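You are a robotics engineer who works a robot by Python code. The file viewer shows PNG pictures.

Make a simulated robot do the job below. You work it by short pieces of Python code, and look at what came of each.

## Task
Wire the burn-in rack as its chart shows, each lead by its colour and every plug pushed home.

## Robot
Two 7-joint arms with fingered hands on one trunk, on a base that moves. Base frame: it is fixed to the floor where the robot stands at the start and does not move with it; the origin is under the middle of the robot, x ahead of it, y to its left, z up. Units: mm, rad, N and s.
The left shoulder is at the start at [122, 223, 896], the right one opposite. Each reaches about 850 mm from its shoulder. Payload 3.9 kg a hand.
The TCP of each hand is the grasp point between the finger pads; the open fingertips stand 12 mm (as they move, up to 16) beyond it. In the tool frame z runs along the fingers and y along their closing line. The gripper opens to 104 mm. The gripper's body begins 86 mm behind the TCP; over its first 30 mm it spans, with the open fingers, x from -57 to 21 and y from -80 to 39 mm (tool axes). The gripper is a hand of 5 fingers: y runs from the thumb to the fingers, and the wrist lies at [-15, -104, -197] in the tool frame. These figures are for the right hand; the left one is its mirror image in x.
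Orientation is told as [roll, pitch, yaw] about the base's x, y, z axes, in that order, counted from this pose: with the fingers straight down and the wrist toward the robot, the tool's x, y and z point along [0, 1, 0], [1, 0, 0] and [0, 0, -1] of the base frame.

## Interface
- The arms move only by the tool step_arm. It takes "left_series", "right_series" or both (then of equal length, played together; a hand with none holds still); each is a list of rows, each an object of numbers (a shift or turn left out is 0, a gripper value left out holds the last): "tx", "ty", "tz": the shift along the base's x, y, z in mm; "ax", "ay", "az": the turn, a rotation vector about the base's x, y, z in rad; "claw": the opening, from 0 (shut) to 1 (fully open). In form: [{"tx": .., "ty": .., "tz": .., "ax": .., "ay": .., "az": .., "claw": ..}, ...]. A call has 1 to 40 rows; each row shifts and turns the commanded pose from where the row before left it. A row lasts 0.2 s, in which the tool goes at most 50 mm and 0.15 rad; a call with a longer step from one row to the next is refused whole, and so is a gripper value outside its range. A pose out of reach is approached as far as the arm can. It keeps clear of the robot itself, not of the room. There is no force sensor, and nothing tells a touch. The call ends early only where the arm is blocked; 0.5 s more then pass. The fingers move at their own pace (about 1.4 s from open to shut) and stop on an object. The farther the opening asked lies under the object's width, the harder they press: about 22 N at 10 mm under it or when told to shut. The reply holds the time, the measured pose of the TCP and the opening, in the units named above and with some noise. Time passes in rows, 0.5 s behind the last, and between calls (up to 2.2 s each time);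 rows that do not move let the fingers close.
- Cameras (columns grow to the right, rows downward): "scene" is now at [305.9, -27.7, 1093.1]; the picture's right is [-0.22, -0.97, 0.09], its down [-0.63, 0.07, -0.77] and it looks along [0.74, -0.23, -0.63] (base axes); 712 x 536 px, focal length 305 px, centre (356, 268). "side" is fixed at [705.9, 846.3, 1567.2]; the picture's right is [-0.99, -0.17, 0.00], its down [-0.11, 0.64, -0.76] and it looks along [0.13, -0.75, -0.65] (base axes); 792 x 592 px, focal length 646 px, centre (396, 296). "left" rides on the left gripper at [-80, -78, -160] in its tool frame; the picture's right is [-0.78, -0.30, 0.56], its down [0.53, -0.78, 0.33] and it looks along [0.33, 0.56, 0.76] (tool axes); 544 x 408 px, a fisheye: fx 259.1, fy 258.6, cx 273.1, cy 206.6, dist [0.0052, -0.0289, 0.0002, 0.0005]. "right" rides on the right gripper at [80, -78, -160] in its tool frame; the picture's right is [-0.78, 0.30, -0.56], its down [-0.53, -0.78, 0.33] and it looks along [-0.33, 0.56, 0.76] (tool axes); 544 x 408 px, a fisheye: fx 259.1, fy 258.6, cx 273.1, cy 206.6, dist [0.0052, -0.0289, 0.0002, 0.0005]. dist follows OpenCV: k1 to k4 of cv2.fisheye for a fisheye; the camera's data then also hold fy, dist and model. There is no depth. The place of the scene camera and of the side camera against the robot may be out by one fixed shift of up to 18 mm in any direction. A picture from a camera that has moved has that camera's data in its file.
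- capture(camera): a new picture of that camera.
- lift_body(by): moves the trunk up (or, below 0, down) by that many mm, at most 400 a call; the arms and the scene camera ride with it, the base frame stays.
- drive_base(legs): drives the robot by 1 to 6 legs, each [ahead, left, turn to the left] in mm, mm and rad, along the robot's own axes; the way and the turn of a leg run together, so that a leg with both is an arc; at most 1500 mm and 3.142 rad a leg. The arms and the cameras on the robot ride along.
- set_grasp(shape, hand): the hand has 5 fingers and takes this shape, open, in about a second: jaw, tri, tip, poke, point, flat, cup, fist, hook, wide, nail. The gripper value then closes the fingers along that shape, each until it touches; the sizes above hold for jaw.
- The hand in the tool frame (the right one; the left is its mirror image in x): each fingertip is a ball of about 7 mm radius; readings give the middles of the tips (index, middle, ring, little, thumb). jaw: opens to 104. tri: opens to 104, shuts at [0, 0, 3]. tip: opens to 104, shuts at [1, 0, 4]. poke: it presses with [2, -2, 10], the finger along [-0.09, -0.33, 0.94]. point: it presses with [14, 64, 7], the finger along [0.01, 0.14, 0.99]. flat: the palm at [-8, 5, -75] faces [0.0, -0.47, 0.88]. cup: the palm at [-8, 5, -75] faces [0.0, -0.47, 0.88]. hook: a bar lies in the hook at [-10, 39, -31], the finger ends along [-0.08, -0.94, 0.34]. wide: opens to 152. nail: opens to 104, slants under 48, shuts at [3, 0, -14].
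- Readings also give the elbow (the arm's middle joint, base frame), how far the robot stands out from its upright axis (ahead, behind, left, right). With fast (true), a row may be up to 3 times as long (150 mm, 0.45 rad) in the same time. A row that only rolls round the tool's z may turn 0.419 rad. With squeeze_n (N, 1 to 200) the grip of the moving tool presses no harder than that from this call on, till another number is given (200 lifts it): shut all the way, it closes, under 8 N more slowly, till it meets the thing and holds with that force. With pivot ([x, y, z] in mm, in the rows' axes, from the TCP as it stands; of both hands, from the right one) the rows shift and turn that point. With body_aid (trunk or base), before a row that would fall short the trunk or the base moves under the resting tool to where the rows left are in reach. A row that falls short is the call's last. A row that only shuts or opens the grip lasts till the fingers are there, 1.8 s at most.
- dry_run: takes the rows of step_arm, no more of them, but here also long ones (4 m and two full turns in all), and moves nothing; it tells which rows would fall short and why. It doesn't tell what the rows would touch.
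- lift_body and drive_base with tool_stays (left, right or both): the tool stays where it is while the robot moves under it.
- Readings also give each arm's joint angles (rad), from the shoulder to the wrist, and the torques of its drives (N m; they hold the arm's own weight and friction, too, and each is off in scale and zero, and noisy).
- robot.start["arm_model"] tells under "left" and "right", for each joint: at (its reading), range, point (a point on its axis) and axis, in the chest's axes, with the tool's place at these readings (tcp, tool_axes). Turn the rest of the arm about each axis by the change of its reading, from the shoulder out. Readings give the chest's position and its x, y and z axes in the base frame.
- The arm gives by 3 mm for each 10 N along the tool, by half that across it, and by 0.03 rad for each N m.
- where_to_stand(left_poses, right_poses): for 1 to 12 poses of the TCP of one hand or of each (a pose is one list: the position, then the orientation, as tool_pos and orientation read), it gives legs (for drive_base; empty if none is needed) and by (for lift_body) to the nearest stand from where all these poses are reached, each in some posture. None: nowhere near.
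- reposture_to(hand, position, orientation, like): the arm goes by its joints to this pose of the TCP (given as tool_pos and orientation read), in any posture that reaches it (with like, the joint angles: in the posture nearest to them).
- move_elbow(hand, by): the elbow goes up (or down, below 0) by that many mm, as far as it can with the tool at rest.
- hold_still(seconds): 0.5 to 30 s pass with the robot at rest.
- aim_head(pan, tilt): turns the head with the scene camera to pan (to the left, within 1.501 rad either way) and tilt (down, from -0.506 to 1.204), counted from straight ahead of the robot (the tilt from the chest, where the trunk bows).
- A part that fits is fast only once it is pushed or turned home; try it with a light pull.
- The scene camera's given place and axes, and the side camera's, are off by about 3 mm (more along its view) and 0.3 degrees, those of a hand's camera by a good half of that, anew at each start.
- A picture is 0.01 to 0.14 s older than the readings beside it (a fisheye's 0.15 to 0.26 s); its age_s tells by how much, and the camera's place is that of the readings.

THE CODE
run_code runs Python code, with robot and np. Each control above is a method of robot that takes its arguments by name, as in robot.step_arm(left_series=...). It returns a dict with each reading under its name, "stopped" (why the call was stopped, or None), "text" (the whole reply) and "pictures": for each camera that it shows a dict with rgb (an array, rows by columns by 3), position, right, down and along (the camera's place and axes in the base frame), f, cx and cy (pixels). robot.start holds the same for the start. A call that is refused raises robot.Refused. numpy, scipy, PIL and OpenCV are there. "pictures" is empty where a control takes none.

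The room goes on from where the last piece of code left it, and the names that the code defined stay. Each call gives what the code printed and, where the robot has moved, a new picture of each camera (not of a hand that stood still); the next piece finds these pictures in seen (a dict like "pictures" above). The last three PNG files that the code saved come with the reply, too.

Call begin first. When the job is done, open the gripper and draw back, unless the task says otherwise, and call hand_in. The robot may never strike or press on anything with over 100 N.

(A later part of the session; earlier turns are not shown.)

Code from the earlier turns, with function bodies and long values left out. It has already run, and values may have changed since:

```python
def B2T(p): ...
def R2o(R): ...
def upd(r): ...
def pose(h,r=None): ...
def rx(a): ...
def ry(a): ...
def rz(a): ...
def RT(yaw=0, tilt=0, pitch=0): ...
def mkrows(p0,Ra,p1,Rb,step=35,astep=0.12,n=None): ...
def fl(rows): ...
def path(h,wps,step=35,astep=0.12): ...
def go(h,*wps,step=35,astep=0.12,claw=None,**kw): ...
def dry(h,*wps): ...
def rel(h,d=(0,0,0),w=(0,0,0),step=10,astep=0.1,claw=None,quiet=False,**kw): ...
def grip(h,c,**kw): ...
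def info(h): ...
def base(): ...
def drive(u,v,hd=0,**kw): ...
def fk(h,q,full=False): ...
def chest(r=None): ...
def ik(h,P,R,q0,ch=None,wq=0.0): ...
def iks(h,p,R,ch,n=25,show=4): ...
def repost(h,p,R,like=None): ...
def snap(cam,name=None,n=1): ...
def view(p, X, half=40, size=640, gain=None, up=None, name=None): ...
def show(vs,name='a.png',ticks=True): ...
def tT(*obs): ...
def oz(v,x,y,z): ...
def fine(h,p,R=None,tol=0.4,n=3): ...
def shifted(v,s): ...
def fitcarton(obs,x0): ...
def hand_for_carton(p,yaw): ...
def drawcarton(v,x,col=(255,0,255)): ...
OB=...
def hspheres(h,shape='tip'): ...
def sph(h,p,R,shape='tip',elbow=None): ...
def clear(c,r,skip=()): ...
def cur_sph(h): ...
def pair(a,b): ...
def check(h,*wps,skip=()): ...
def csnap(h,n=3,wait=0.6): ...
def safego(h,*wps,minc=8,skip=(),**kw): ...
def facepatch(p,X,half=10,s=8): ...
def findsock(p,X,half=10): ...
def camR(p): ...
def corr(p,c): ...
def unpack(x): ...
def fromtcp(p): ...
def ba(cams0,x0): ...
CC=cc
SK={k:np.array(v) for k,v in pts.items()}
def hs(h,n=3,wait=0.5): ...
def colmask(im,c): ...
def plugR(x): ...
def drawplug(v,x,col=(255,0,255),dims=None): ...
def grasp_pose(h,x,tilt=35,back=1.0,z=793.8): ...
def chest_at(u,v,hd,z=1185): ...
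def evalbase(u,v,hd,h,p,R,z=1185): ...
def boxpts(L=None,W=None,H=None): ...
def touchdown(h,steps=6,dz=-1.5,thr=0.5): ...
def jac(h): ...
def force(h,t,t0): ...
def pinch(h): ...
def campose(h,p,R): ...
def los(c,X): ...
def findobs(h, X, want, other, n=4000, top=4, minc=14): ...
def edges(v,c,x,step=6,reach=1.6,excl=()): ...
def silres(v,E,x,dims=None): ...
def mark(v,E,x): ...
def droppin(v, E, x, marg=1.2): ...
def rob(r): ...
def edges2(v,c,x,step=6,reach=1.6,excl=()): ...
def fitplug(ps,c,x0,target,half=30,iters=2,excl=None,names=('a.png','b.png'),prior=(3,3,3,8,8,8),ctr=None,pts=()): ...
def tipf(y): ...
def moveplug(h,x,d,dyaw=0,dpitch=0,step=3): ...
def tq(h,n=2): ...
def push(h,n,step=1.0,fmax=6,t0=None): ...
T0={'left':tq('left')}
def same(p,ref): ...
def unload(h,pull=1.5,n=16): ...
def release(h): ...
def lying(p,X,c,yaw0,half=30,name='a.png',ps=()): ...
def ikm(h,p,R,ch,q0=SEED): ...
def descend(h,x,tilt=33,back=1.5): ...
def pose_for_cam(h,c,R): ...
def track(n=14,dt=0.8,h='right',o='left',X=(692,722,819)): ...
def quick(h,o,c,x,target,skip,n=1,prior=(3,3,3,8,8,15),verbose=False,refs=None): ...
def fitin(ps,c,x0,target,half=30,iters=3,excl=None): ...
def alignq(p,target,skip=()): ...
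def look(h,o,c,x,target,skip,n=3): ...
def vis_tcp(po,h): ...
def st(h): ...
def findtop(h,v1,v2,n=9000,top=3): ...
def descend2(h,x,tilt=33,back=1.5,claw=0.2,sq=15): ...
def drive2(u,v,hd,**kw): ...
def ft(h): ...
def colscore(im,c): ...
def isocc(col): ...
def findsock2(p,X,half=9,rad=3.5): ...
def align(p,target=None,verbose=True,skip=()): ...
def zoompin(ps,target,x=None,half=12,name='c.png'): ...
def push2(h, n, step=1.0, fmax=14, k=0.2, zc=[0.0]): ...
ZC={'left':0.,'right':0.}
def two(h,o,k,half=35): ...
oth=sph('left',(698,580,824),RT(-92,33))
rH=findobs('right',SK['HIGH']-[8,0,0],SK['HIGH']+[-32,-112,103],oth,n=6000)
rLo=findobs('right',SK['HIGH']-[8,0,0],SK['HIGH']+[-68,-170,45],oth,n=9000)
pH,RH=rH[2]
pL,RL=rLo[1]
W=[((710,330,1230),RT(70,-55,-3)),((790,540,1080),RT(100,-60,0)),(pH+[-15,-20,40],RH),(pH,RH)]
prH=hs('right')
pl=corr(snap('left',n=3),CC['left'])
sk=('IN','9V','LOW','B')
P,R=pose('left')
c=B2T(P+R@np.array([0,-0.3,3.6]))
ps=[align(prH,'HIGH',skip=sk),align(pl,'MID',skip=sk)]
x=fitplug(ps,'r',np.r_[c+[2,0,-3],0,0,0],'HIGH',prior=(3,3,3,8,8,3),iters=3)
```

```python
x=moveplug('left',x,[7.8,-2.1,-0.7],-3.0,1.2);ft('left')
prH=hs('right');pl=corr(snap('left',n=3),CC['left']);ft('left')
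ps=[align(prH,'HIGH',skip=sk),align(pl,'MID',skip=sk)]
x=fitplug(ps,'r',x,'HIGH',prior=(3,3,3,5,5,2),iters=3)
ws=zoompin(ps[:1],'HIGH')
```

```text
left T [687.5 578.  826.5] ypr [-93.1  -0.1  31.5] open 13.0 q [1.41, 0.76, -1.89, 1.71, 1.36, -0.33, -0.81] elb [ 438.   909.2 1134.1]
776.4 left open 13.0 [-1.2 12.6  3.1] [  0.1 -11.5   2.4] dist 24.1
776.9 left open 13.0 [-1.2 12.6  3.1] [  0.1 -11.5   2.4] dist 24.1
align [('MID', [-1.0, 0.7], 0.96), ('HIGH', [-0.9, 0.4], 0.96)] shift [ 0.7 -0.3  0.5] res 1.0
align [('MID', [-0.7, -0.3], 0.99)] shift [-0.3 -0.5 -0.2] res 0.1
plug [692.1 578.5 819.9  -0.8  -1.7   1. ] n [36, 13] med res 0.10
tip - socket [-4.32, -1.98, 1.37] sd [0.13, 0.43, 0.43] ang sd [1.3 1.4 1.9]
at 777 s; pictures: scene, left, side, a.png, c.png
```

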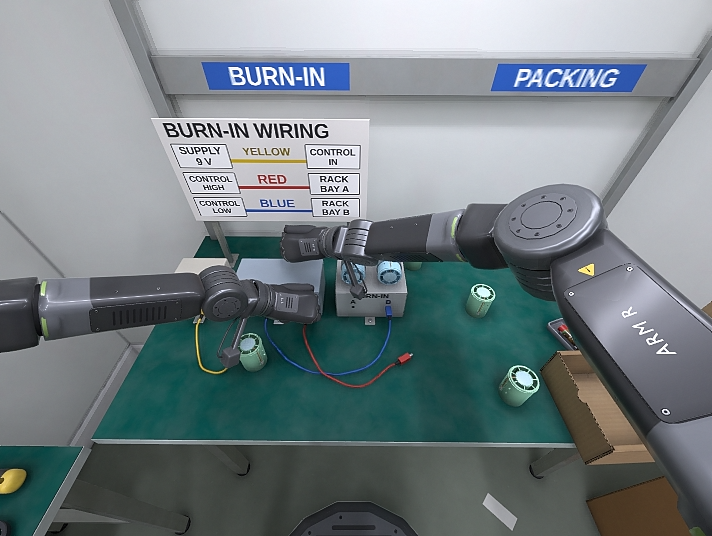

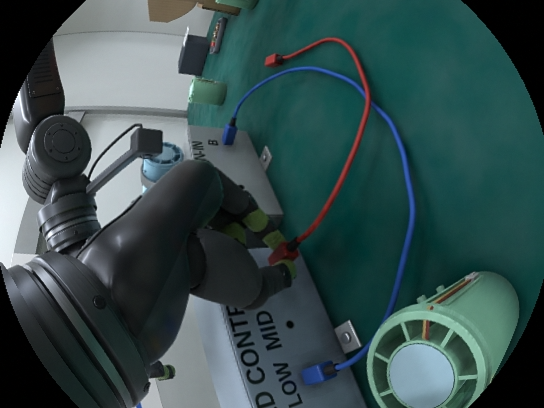

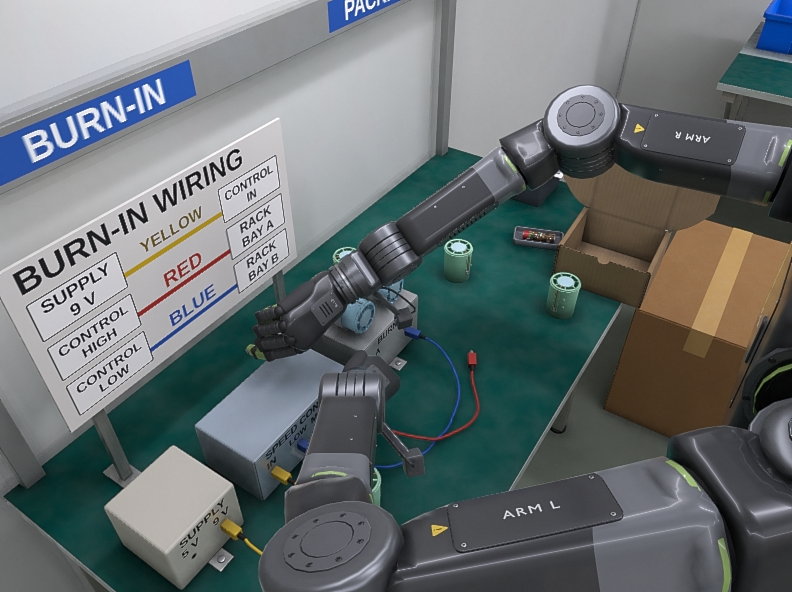

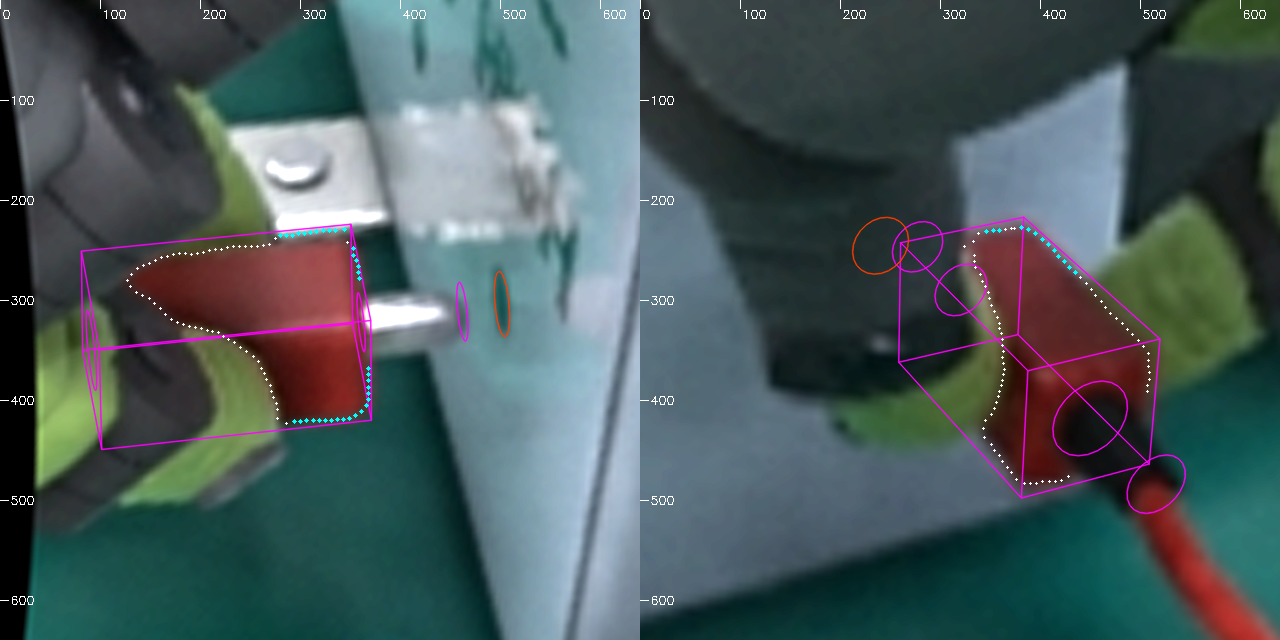

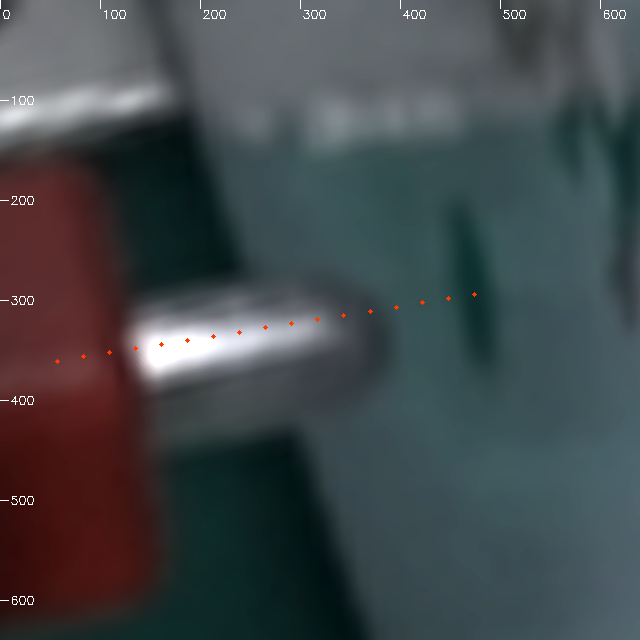

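```python
x=moveplug('left',x,[1.0,2.0,-0.8],0,0.5);ft('left')
prH=hs('right');pl=corr(snap('left',n=3),CC['left']);ft('left')
ps=[align(prH,'HIGH',skip=sk),align(pl,'MID',skip=sk)]
x=fitplug(ps,'r',x,'HIGH',prior=(3,3,3,5,5,2),iters=3)
ws=zoompin(ps[:1],'HIGH')
```

```text
left T [687.9 579.7 825.1] ypr [-93.1  -0.1  31.5] open 13.0 q [1.41, 0.77, -1.89, 1.71, 1.39, -0.32, -0.83] elb [ 437.4  907.8 1133.1]
777.4 left open 13.0 [-1.2 12.6  3.1] [  0.1 -11.5   2.4] dist 24.1
777.9 left open 13.0 [-1.2 12.6  3.1] [  0.1 -11.5   2.4] dist 24.1
align [('MID', [-1.0, 0.6], 0.96), ('HIGH', [-1.0, 0.2], 0.95)] shift [ 0.8 -0.5  0.4] res 1.4
align [('MID', [-1.6, 0.8], 0.99), ('A', [-1.3, 0.5], 0.86)] shift [ 0.1 -1.4  0.5] res 1.1
plug [693.7 580.3 819.1  -1.1  -1.8   1.1] n [38, 9] med res 0.17
tip - socket [-2.73, -0.27, 0.62] sd [0.14, 0.42, 0.45] ang sd [1.2 1.4 1.9]
at 778 s; pictures: scene, side, a.png, c.png
```

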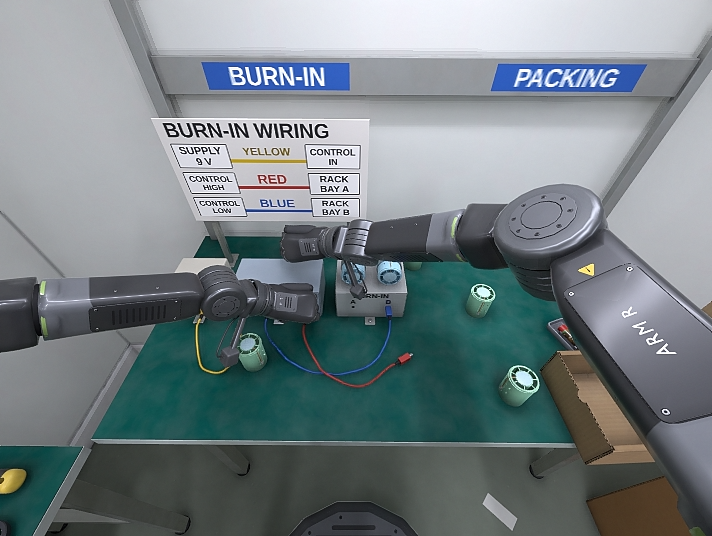

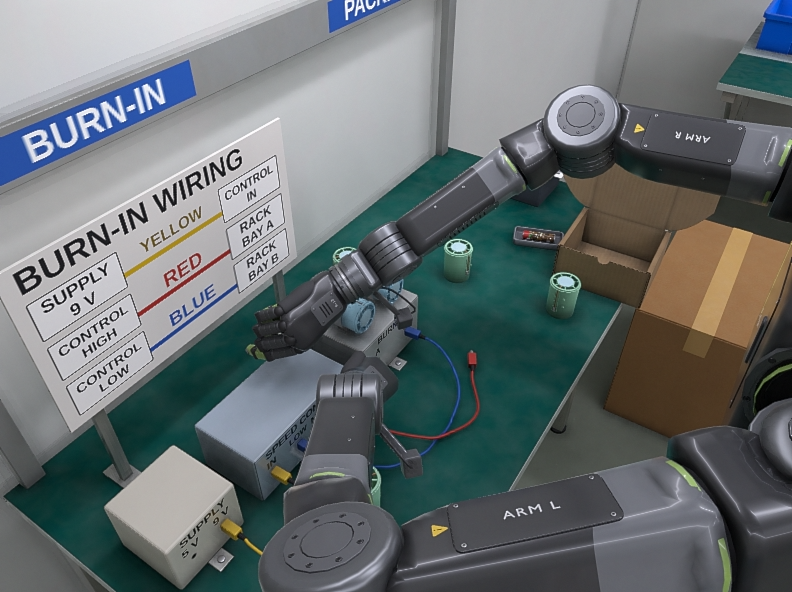

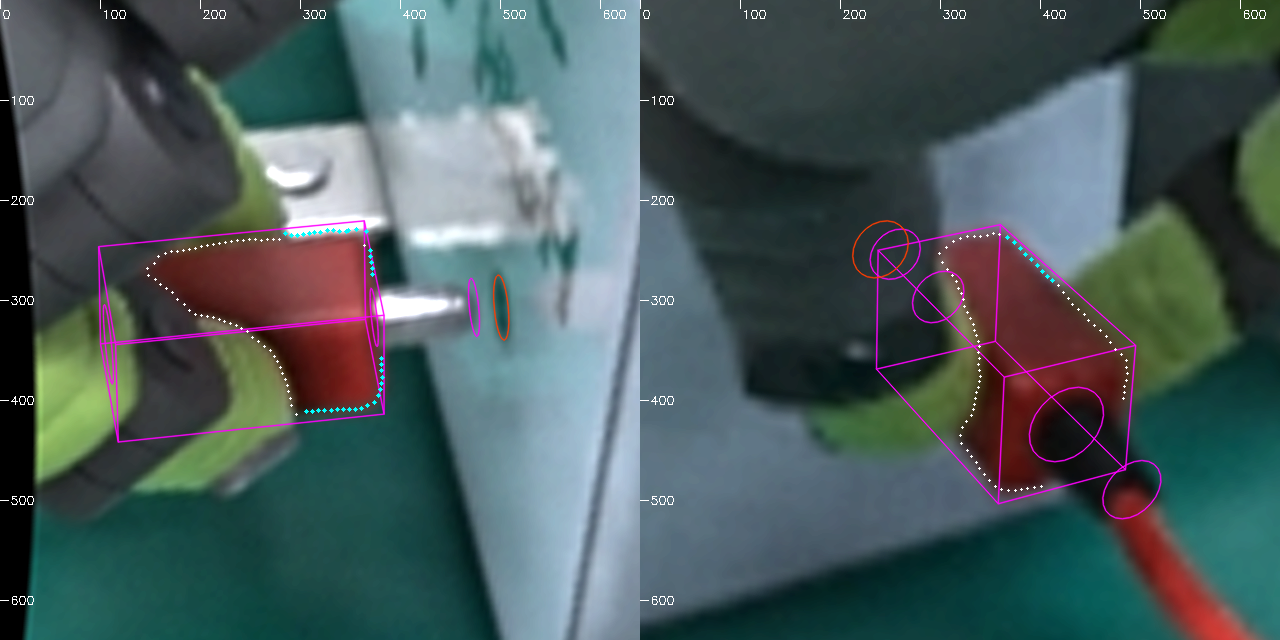

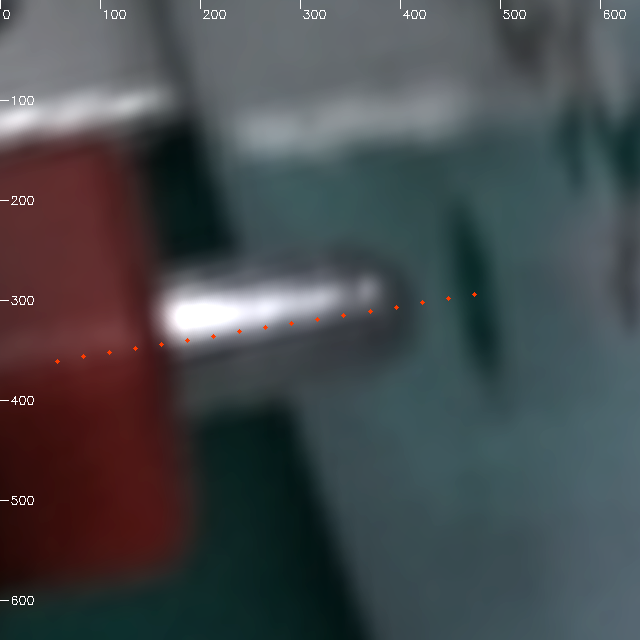

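```python
rel('left',(0,0.3,-0.3),quiet=True)
T0['left']=tq('left');ZC['left']=0.
F=push2('left',11,1.0,8,k=0.18)
a,b=two('left','right','HIGH')
```

```text
[690.2 579.8 825.1] F [-1.   0.8  1.2] [-1.2, 12.6, 3.1] [0.1, -11.5, 2.4] 13.0 zc 0.0
[690.5 579.2 825.3] F [ 1.2 -1.2 -1.6] [-1.2, 12.6, 3.1] [0.1, -11.5, 2.4] 13.0 zc 0.0
[692.3 581.1 825.5] F [-0.5  0.6  0.7] [-1.1, 11.3, 2.3] [-1.3, -11.7, 1.7] 13.0 zc 0.0
[693.3 580.  825.7] F [-1.7  0.8  1.5] [-1.5, 9.6, 3.3] [0.0, -10.8, 3.5] 10.7 zc 0.0
[694.6 581.6 826.1] F [-1.2 -0.6 -0.5] [-1.5, 9.6, 3.3] [0.0, -10.8, 3.5] 10.7 zc 0.1
[693.8 579.6 826.6] F [-2.9  0.3  1.1] [-1.5, 9.6, 3.3] [0.0, -10.8, 3.5] 10.0 zc 0.1
[696.  580.5 825.3] F [-2.6 -0.3  0.5] [-1.5, 9.6, 3.3] [-0.5, -9.7, 1.8] 9.7 zc 0.3
[694.9 579.8 825.2] F [-3.7 -0.1  1.1] [-0.5, 9.8, 2.7] [-0.5, -9.7, 1.8] 10.8 zc 0.3
[697.9 581.2 826.4] F [-2.9 -0.6 -0.1] [-3.0, 9.2, 2.5] [-0.5, -9.7, 1.8] 8.7 zc 0.5
[698.5 581.2 826.5] F [-4.9  0.3  1.3] [-3.0, 9.2, 2.5] [-1.9, -10.6, 1.6] 8.7 zc 0.5
[699.1 579.3 826.9] F [-4.7 -0.9  0.1] [-3.0, 9.2, 2.5] [-1.9, -10.6, 1.6] 8.7 zc 0.7
786.7 8.7 [-3.0, 9.2, 2.5] [-1.9, -10.6, 1.6] F [-5.1 -0.4  0.6]
at 787 s; pictures: scene, left, side, b.png
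```

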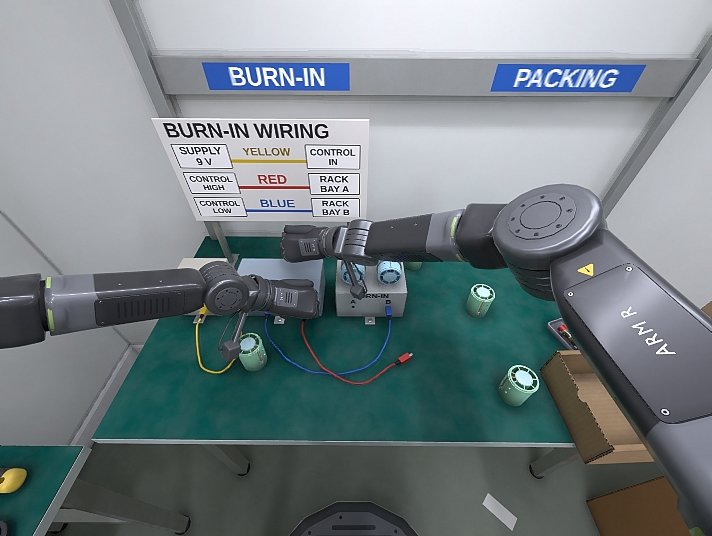

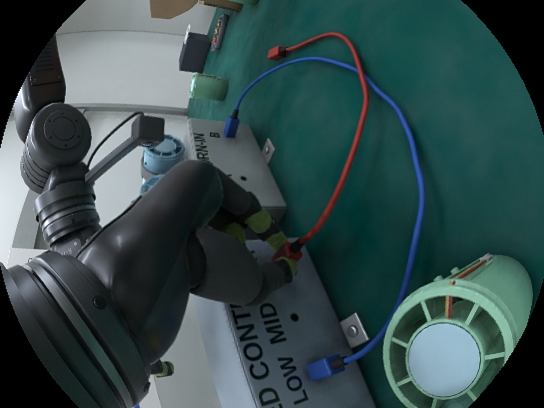

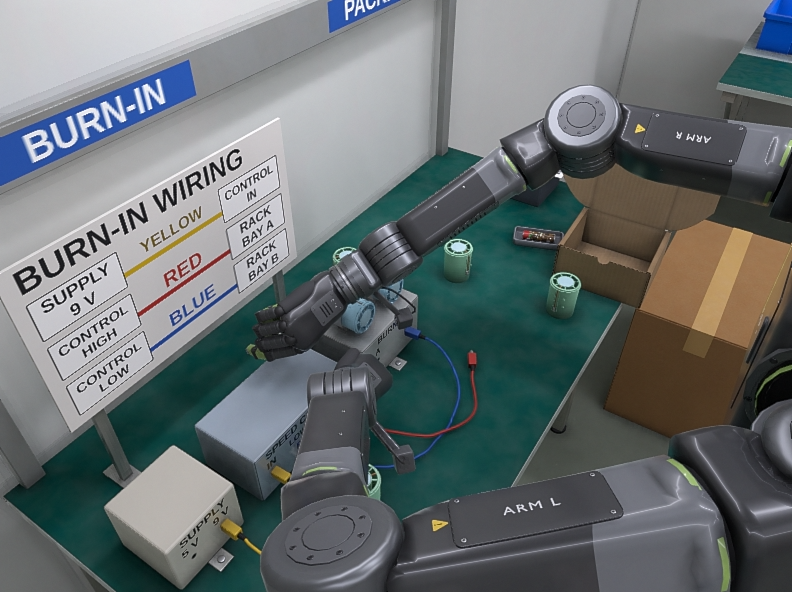

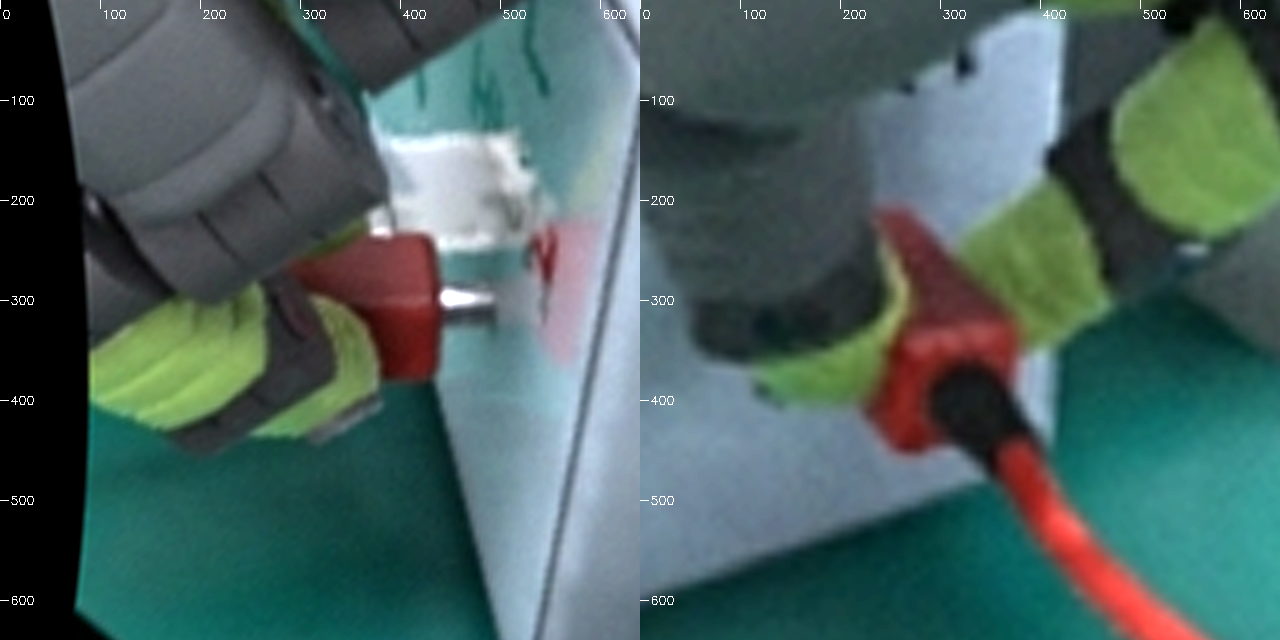

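```python
F=push2('left',6,1.0,13,k=0.12)
a,b=two('left','right','HIGH')
```

```text
[699.6 579.  826.8] F [-6.7  0.1  1.4] [-3.0, 9.2, 2.5] [-1.9, -10.6, 1.6] 8.7 zc 0.7
[700.5 580.1 827.1] F [-7.  -0.5  1.1] [-3.0, 9.2, 2.5] [-1.9, -10.6, 1.6] 8.7 zc 0.7
[700.9 580.2 827.1] F [-8.1 -0.6  1.3] [-3.0, 9.2, 2.5] [-1.9, -10.6, 1.6] 8.7 zc 0.7
[700.5 580.7 826.1] F [-8.7 -0.9  1.4] [-3.0, 9.2, 2.5] [-2.6, -10.2, 1.0] 8.7 zc 0.9
[701.  580.6 826. ] F [-10.5  -1.2   2.1] [-3.0, 9.2, 2.5] [-2.6, -10.2, 1.0] 8.7 zc 0.9
[701.1 579.4 826.9] F [-9.7 -1.8  0.7] [-3.0, 9.2, 2.5] [-2.6, -10.2, 1.0] 8.7 zc 1.1
789.9 8.7 [-3.0, 9.2, 2.5] [-3.6, -9.7, 3.9] F [-10.3  -1.1   1.3]
at 790 s; pictures: scene, side, b.png
```

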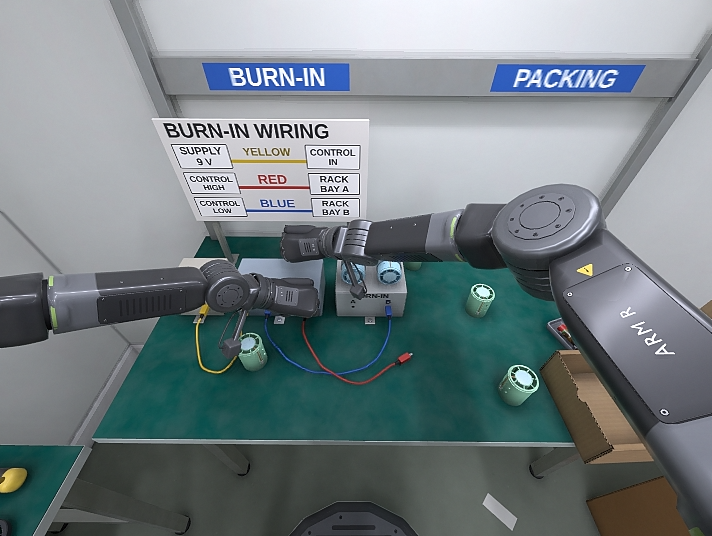

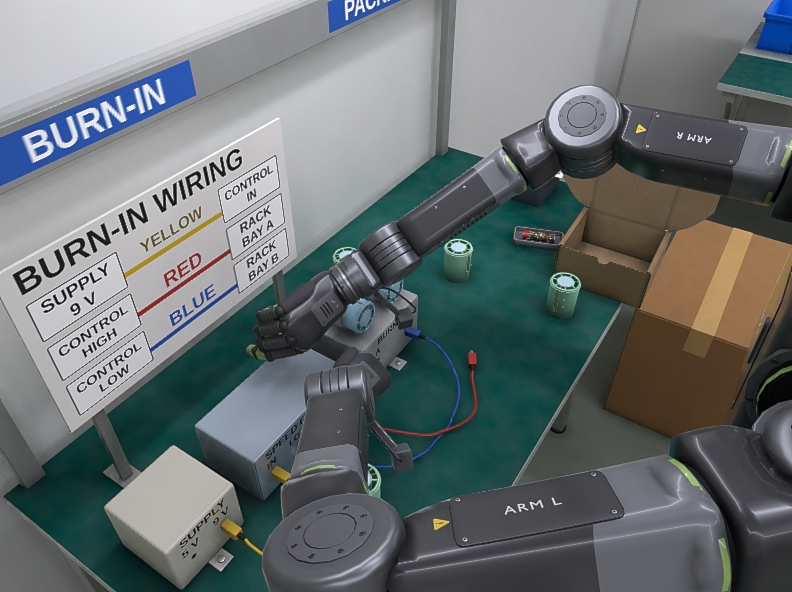

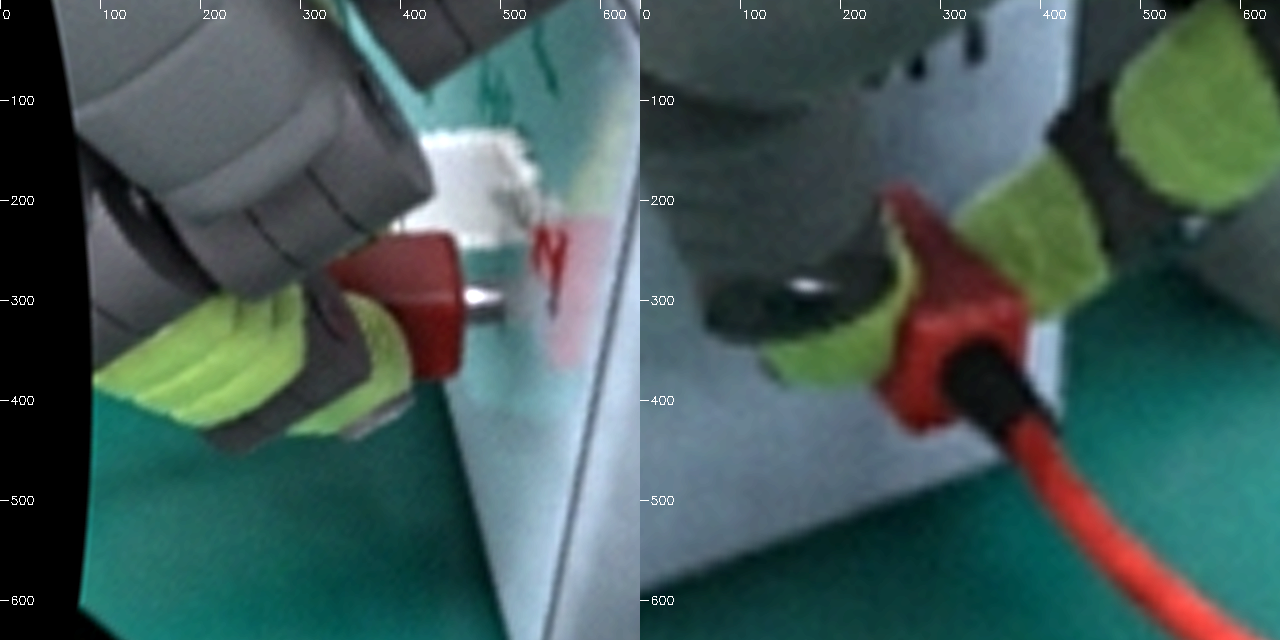

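```python
rel('left',(0.5,-0.5,0),quiet=True);st('left')
F=push2('left',6,1.0,14,k=0.12)
a,b=two('left','right','HIGH')
```

```text
790.3 8.8 [-3.0, 9.2, 2.5] [-3.6, -9.7, 3.9] F [-11.3   0.3   2.8]
[704.  579.5 826.1] F [-8.3 -1.   1.3] [-3.0, 9.2, 2.5] [-3.6, -9.7, 3.9] 8.7 zc 1.2
[704.4 579.9 825.8] F [-8.  -0.6  1.5] [-3.0, 9.2, 2.5] [-3.0, -8.9, 2.7] 9.0 zc 1.2
[705.6 579.5 826.4] F [-9.5 -0.3  2.1] [-3.0, 9.2, 2.5] [-3.0, -8.9, 2.7] 9.1 zc 1.2
[705.9 579.7 826.4] F [-10.9  -0.9   2.3] [-3.0, 9.2, 2.5] [-3.0, -8.9, 2.7] 9.4 zc 1.2
[705.6 578.6 826.8] F [-12.3  -0.9   2.6] [-3.1, 10.3, 2.9] [-3.0, -8.9, 2.7] 9.5 zc 1.2
[705.8 578.5 826.8] F [-13.3  -0.7   2.8] [-3.1, 10.3, 2.9] [-3.0, -8.9, 2.7] 9.3 zc 1.4
793.8 9.5 [-3.1, 10.3, 2.9] [-3.0, -8.9, 2.7] F [-12.9  -1.4   2.1]
at 794 s; pictures: scene, left, side, b.png
```

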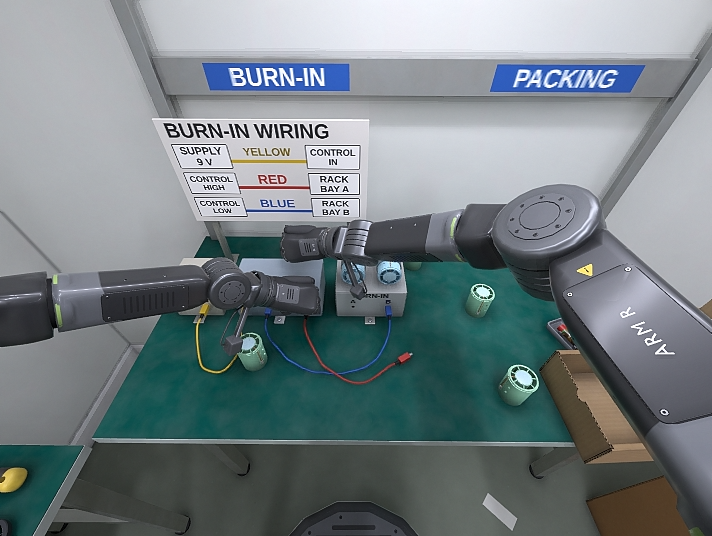

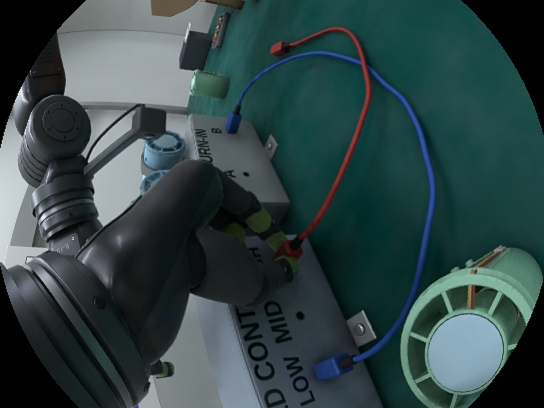

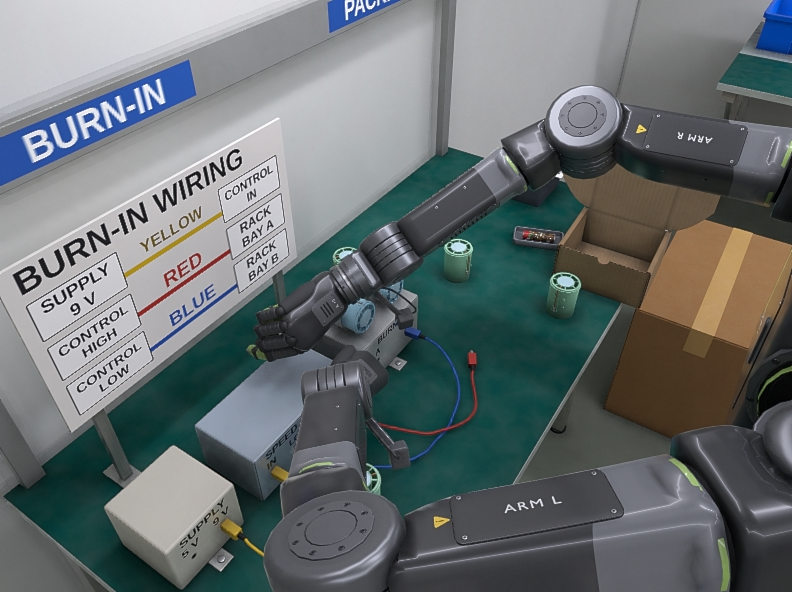

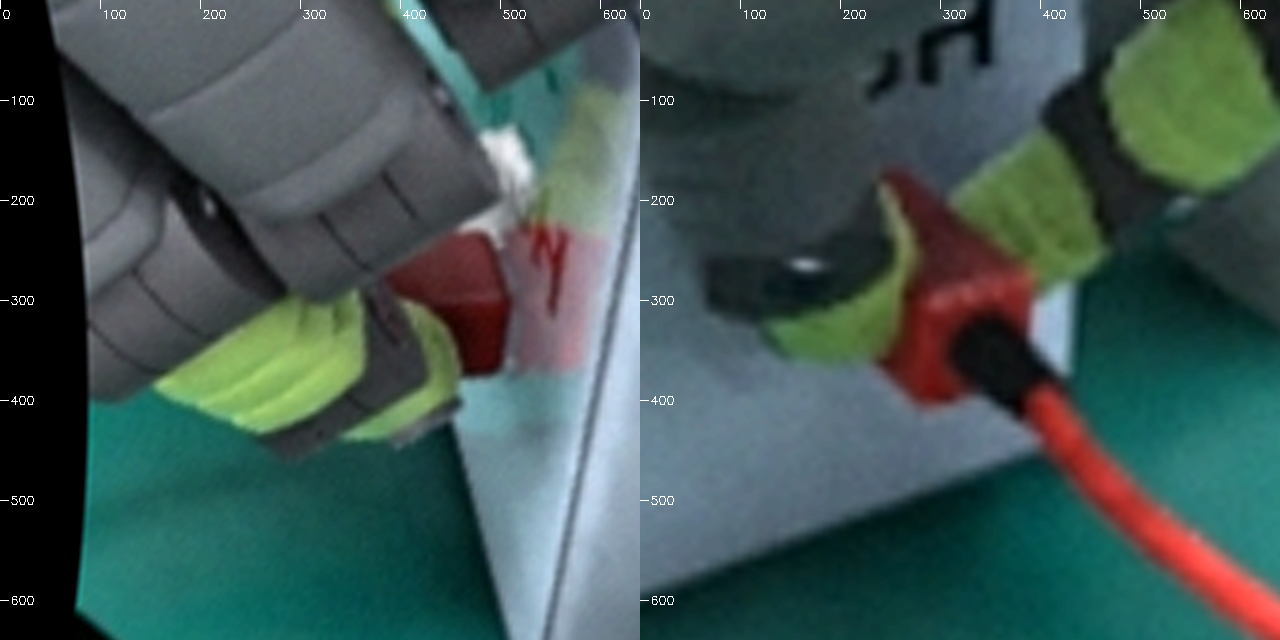

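```python
F=push2('left',3,1.0,15.5,k=0.12)
unload('left',pull=1.2,n=18)
rel('left',(0.7,0,0),quiet=True);st('left')
upd(robot.step_arm(left_series=[{'claw':c} for c in [0.1,0.16,0.22,0.22]]));ft('left')
rel('left',(-10,0,25),step=6,quiet=True);rel('left',(-25,25,35),step=12)
prH=hs('right');pl=hs('left')
x=fitin([align(prH,'MID',skip=sk+('HIGH',)),align(pl,'MID',skip=sk+('HIGH',))],'r',np.r_[706,580.2,819.2,0,0,0],'HIGH')
```

```text
[705.9 578.1 826.4] F [-14.5  -1.3   1.7] [-1.3, 9.6, 3.3] [-3.0, -8.9, 2.7] 9.6 zc 1.4
[705.9 578.1 826.5] F [-16.5  -0.6   1.2] [-1.3, 9.6, 3.3] [-3.0, -8.9, 2.7] 9.9 zc 1.6
[705.8 578.2 826.5] F [-14.7  -2.4  -0.2]
[705.7 578.1 826.3] F [-12.5  -2.2  -0.6]
[705.5 578.1 826.3] F [-13.3  -1.1   0.3]
[705.2 578.6 826.6] F [-11.1  -1.5  -0.4]
[704.9 578.5 826.5] F [-9.7 -1.2 -0.2]
[704.5 578.8 826.4] F [-8.6 -2.7 -1.3]
[704.6 578.6 825.6] F [-7.2 -1.6 -0.8]
[704.4 578.6 825.7] F [-6.3 -1.  -0.4]
[703.8 579.3 826.4] F [-3.3 -2.  -2.9]
[703.7 579.4 826.3] F [-3.8 -1.4 -1.3]
[704.3 580.1 824.7] F [-1.9 -1.7 -2. ]
[704.2 580.1 825. ] F [-0.6 -2.6 -4.4]
[703.9 580.2 825. ] F [-0.7 -0.8 -2.9]
[701.4 579.8 826.9] F [ 1.6 -1.  -3.1]
800.9 7.9 [-1.3, 9.6, 3.3] [0.9, -10.0, 1.4] F [ 2.5 -1.4 -3.1]
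802.9 left open 24.2 [ 0.  18.6  3.5] [  0.8 -18.4   2.6] dist 37.0
left T [665.9 604.4 886.4] ypr [-93.2  -0.2  31.2] open 24.3 q [1.54, 0.92, -1.88, 1.89, 1.45, -0.42, -0.84] elb [ 413.   941.4 1164.8]
align [('MID', [-0.8, 0.7], 0.96)] shift [0.7 0.2 0.5] res 0.1
align [('MID', [-2.0, 1.3], 0.98)] shift [-0.1 -1.4  0.9] res 0.2
plug [705.6 581.6 819.1  -5.3  -0.9  18.1] depth 9.07 centre off [ 1.4 -0.1] n [105, 58]
at 807 s; pictures: scene, left, side, a.png
```

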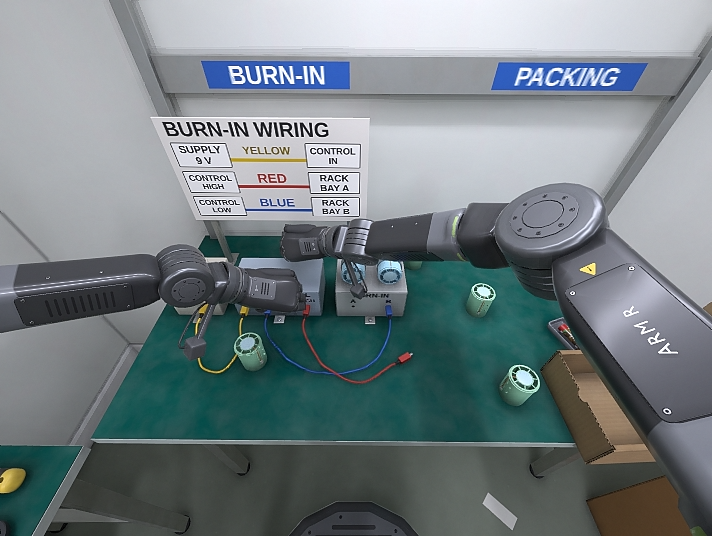

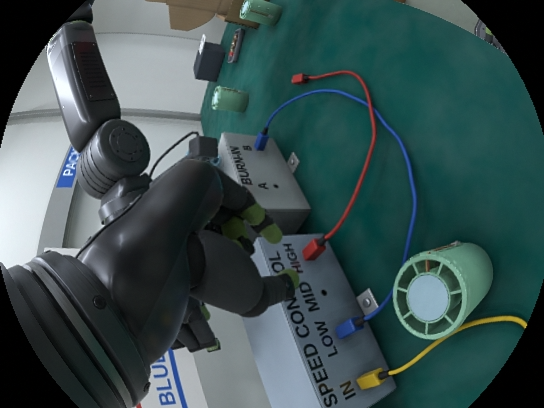

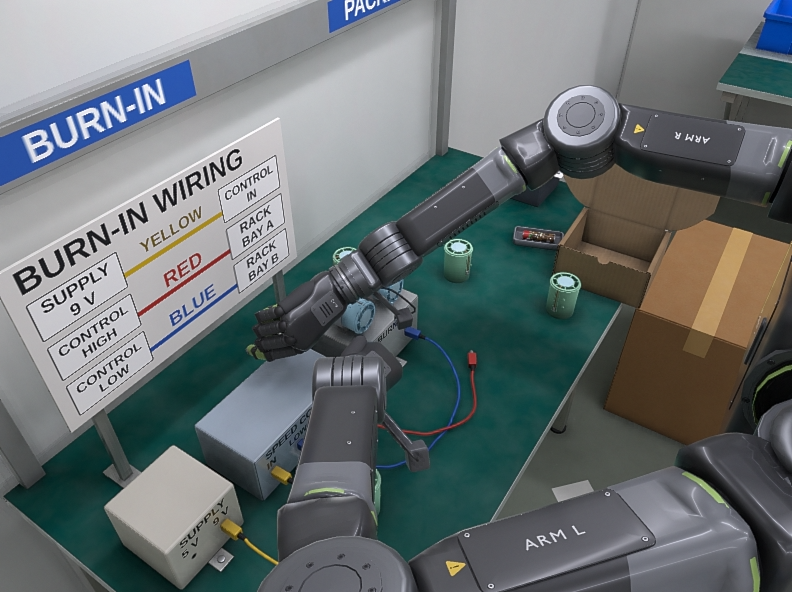

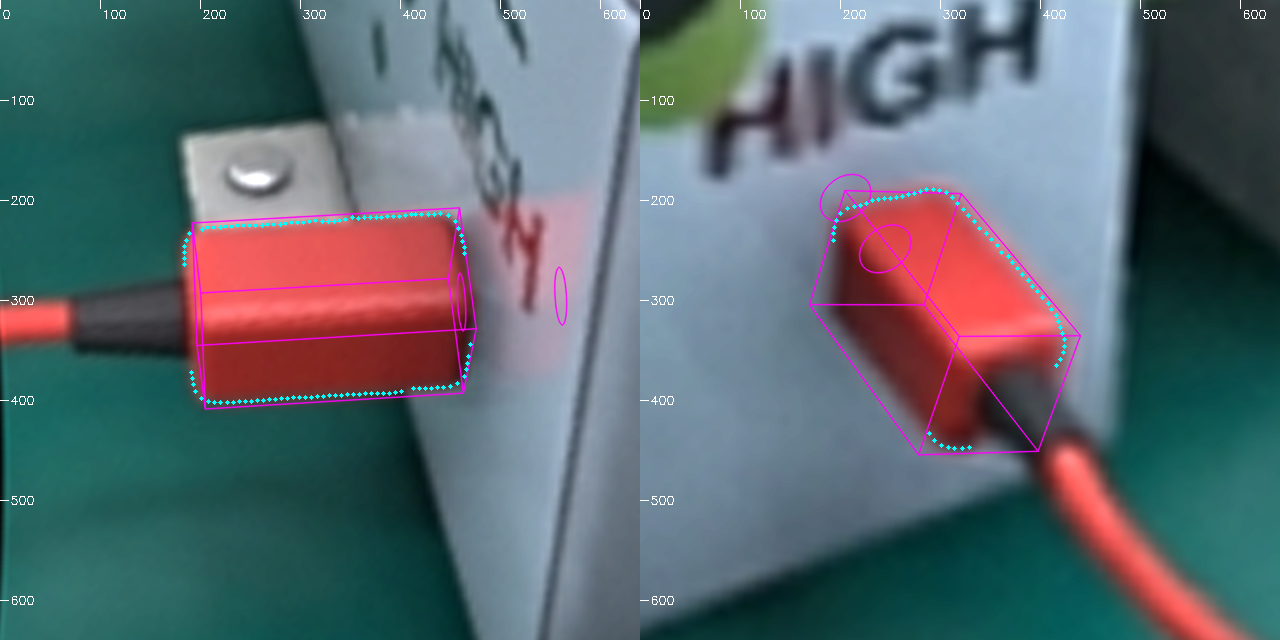

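```python
OB['rplug']=((680,571,810),(720,589,828))
W=[((640,700,980),RT(-88,35))];check('left',*W);go('left',*W,step=25)
sc=snap('scene');s=snap('side');print(oz(sc,404,358,786),oz(sc,412,354,786),oz(sc,397,362,786),oz(s,473,359,786))
W=[(pH+[-15,-20,60],RH),((680,450,990),RT(65,-45,0)),((612,372,850),RT(35,-33))]
r=upd(robot.move_elbow(hand='right',by=-50));info('right');check('right',*W)
```

```text
-> [640. 700. 980.] clear (59.0, 'f1', 8) other 51 ikerr 0.000 mg 0.44 elb [ 314.2 1003.8 1190.4]
left T [639.7 702.2 980.9] ypr [-88.3   0.3  34.9] open 24.3 q [1.69, 1.27, -1.77, 2.07, 1.65, -0.61, -1.02] elb [ 313.1 1001.5 1189.3]
[612.2 370.3 786. ] [621.8 351.9 786. ] [602.8 386.2 786. ] [610.8 364.7 786. ]
right T [830.9 606.3 913.4] ypr [108.5   0.3 -61.8] open 31.7 q [1.46, 0.1, -1.89, 1.02, -0.3, 0.08, 0.62] elb [ 524.   237.7 1128.9]
 -> [816.8 587.3 973.8] clear (34.7, 'rackfans', 4) other 110 ikerr 0.000 mg 0.55 elb [ 524.1  210.  1193.1]
 -> [680. 450. 990.] clear (49.8, 'rackfans', 8) other 105 ikerr 0.000 mg 0.29 elb [ 483.9  173.1 1326. ]
 -> [612. 372. 850.] clear (50.1, 'bplug2', 9) other 156 ikerr 0.000 mg 0.24 elb [ 512.2  160.3 1217.4]
at 811 s; pictures: scene, left, side
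```

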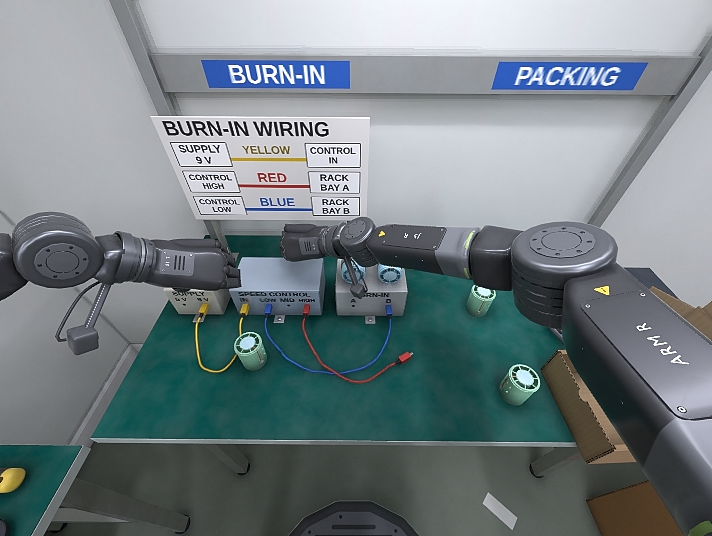

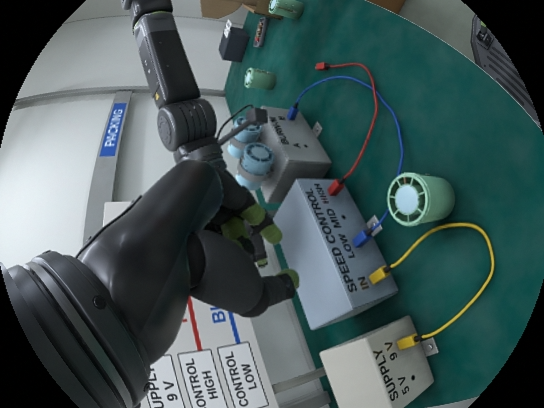

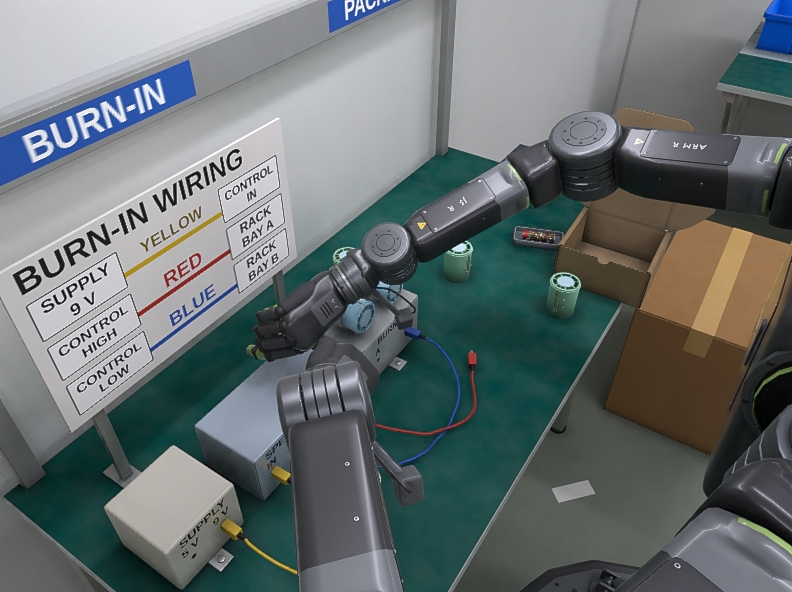

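```python
W=[(pH+[-15,-20,60],RH),((680,450,980),RT(65,-50,0)),((608,371,850),RT(30,-33))]
go('right',*W,step=28,astep=0.1)
r=upd(robot.move_elbow(hand='right',by=-60));info('right')
pr=hs('right');xr=lying(pr,(608,367),'r',-60)
g,Rg=grasp_pose('right',xr,tilt=33,back=2.0);check('right',(g+[0,0,16],Rg),(g,Rg),skip=('table',))
go('right',(g+[0,0,18],Rg),step=12)
pr=hs('right');xr=lying(pr,xr[:2],'r',xr[3])
```

```text
right T [608.5 371.2 850.9] ypr [ 30.1   0.1 -33. ] open 31.7 q [1.68, 0.35, -2.23, 2.11, 0.5, -1.42, 1.39] elb [ 511.7  152.5 1194.3]
right T [608.3 371.6 851.1] ypr [ 30.2   0.2 -33.1] open 31.7 q [1.46, 0.47, -1.99, 2.1, 0.4, -1.52, 1.17] elb [ 495.   117.2 1134.1]
plug [605.1 364.5 785.9 -57.8   0.6   1.7] n [71] med res 0.18
 -> [603.2 368.  809.8] clear (44.1, 'bplug2', 9) other 225 ikerr 0.000 mg 0.45 elb [ 489.4  119.7 1112.6]
 -> [603.2 368.  793.8] clear (41.2, 'bplug2', 0) other 233 ikerr 0.000 mg 0.49 elb [ 488.3  122.8 1103.2]
right T [603.4 368.1 810.3] ypr [ 32.3   0.3 -32.9] open 31.7 q [1.38, 0.47, -2.04, 2.05, 0.29, -1.46, 1.18] elb [ 490.4  117.1 1110.4]
plug [604.8 365.3 785.8 -57.4   0.7   1. ] n [78] med res 0.18
at 819 s; pictures: scene, right, side, a.png
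```

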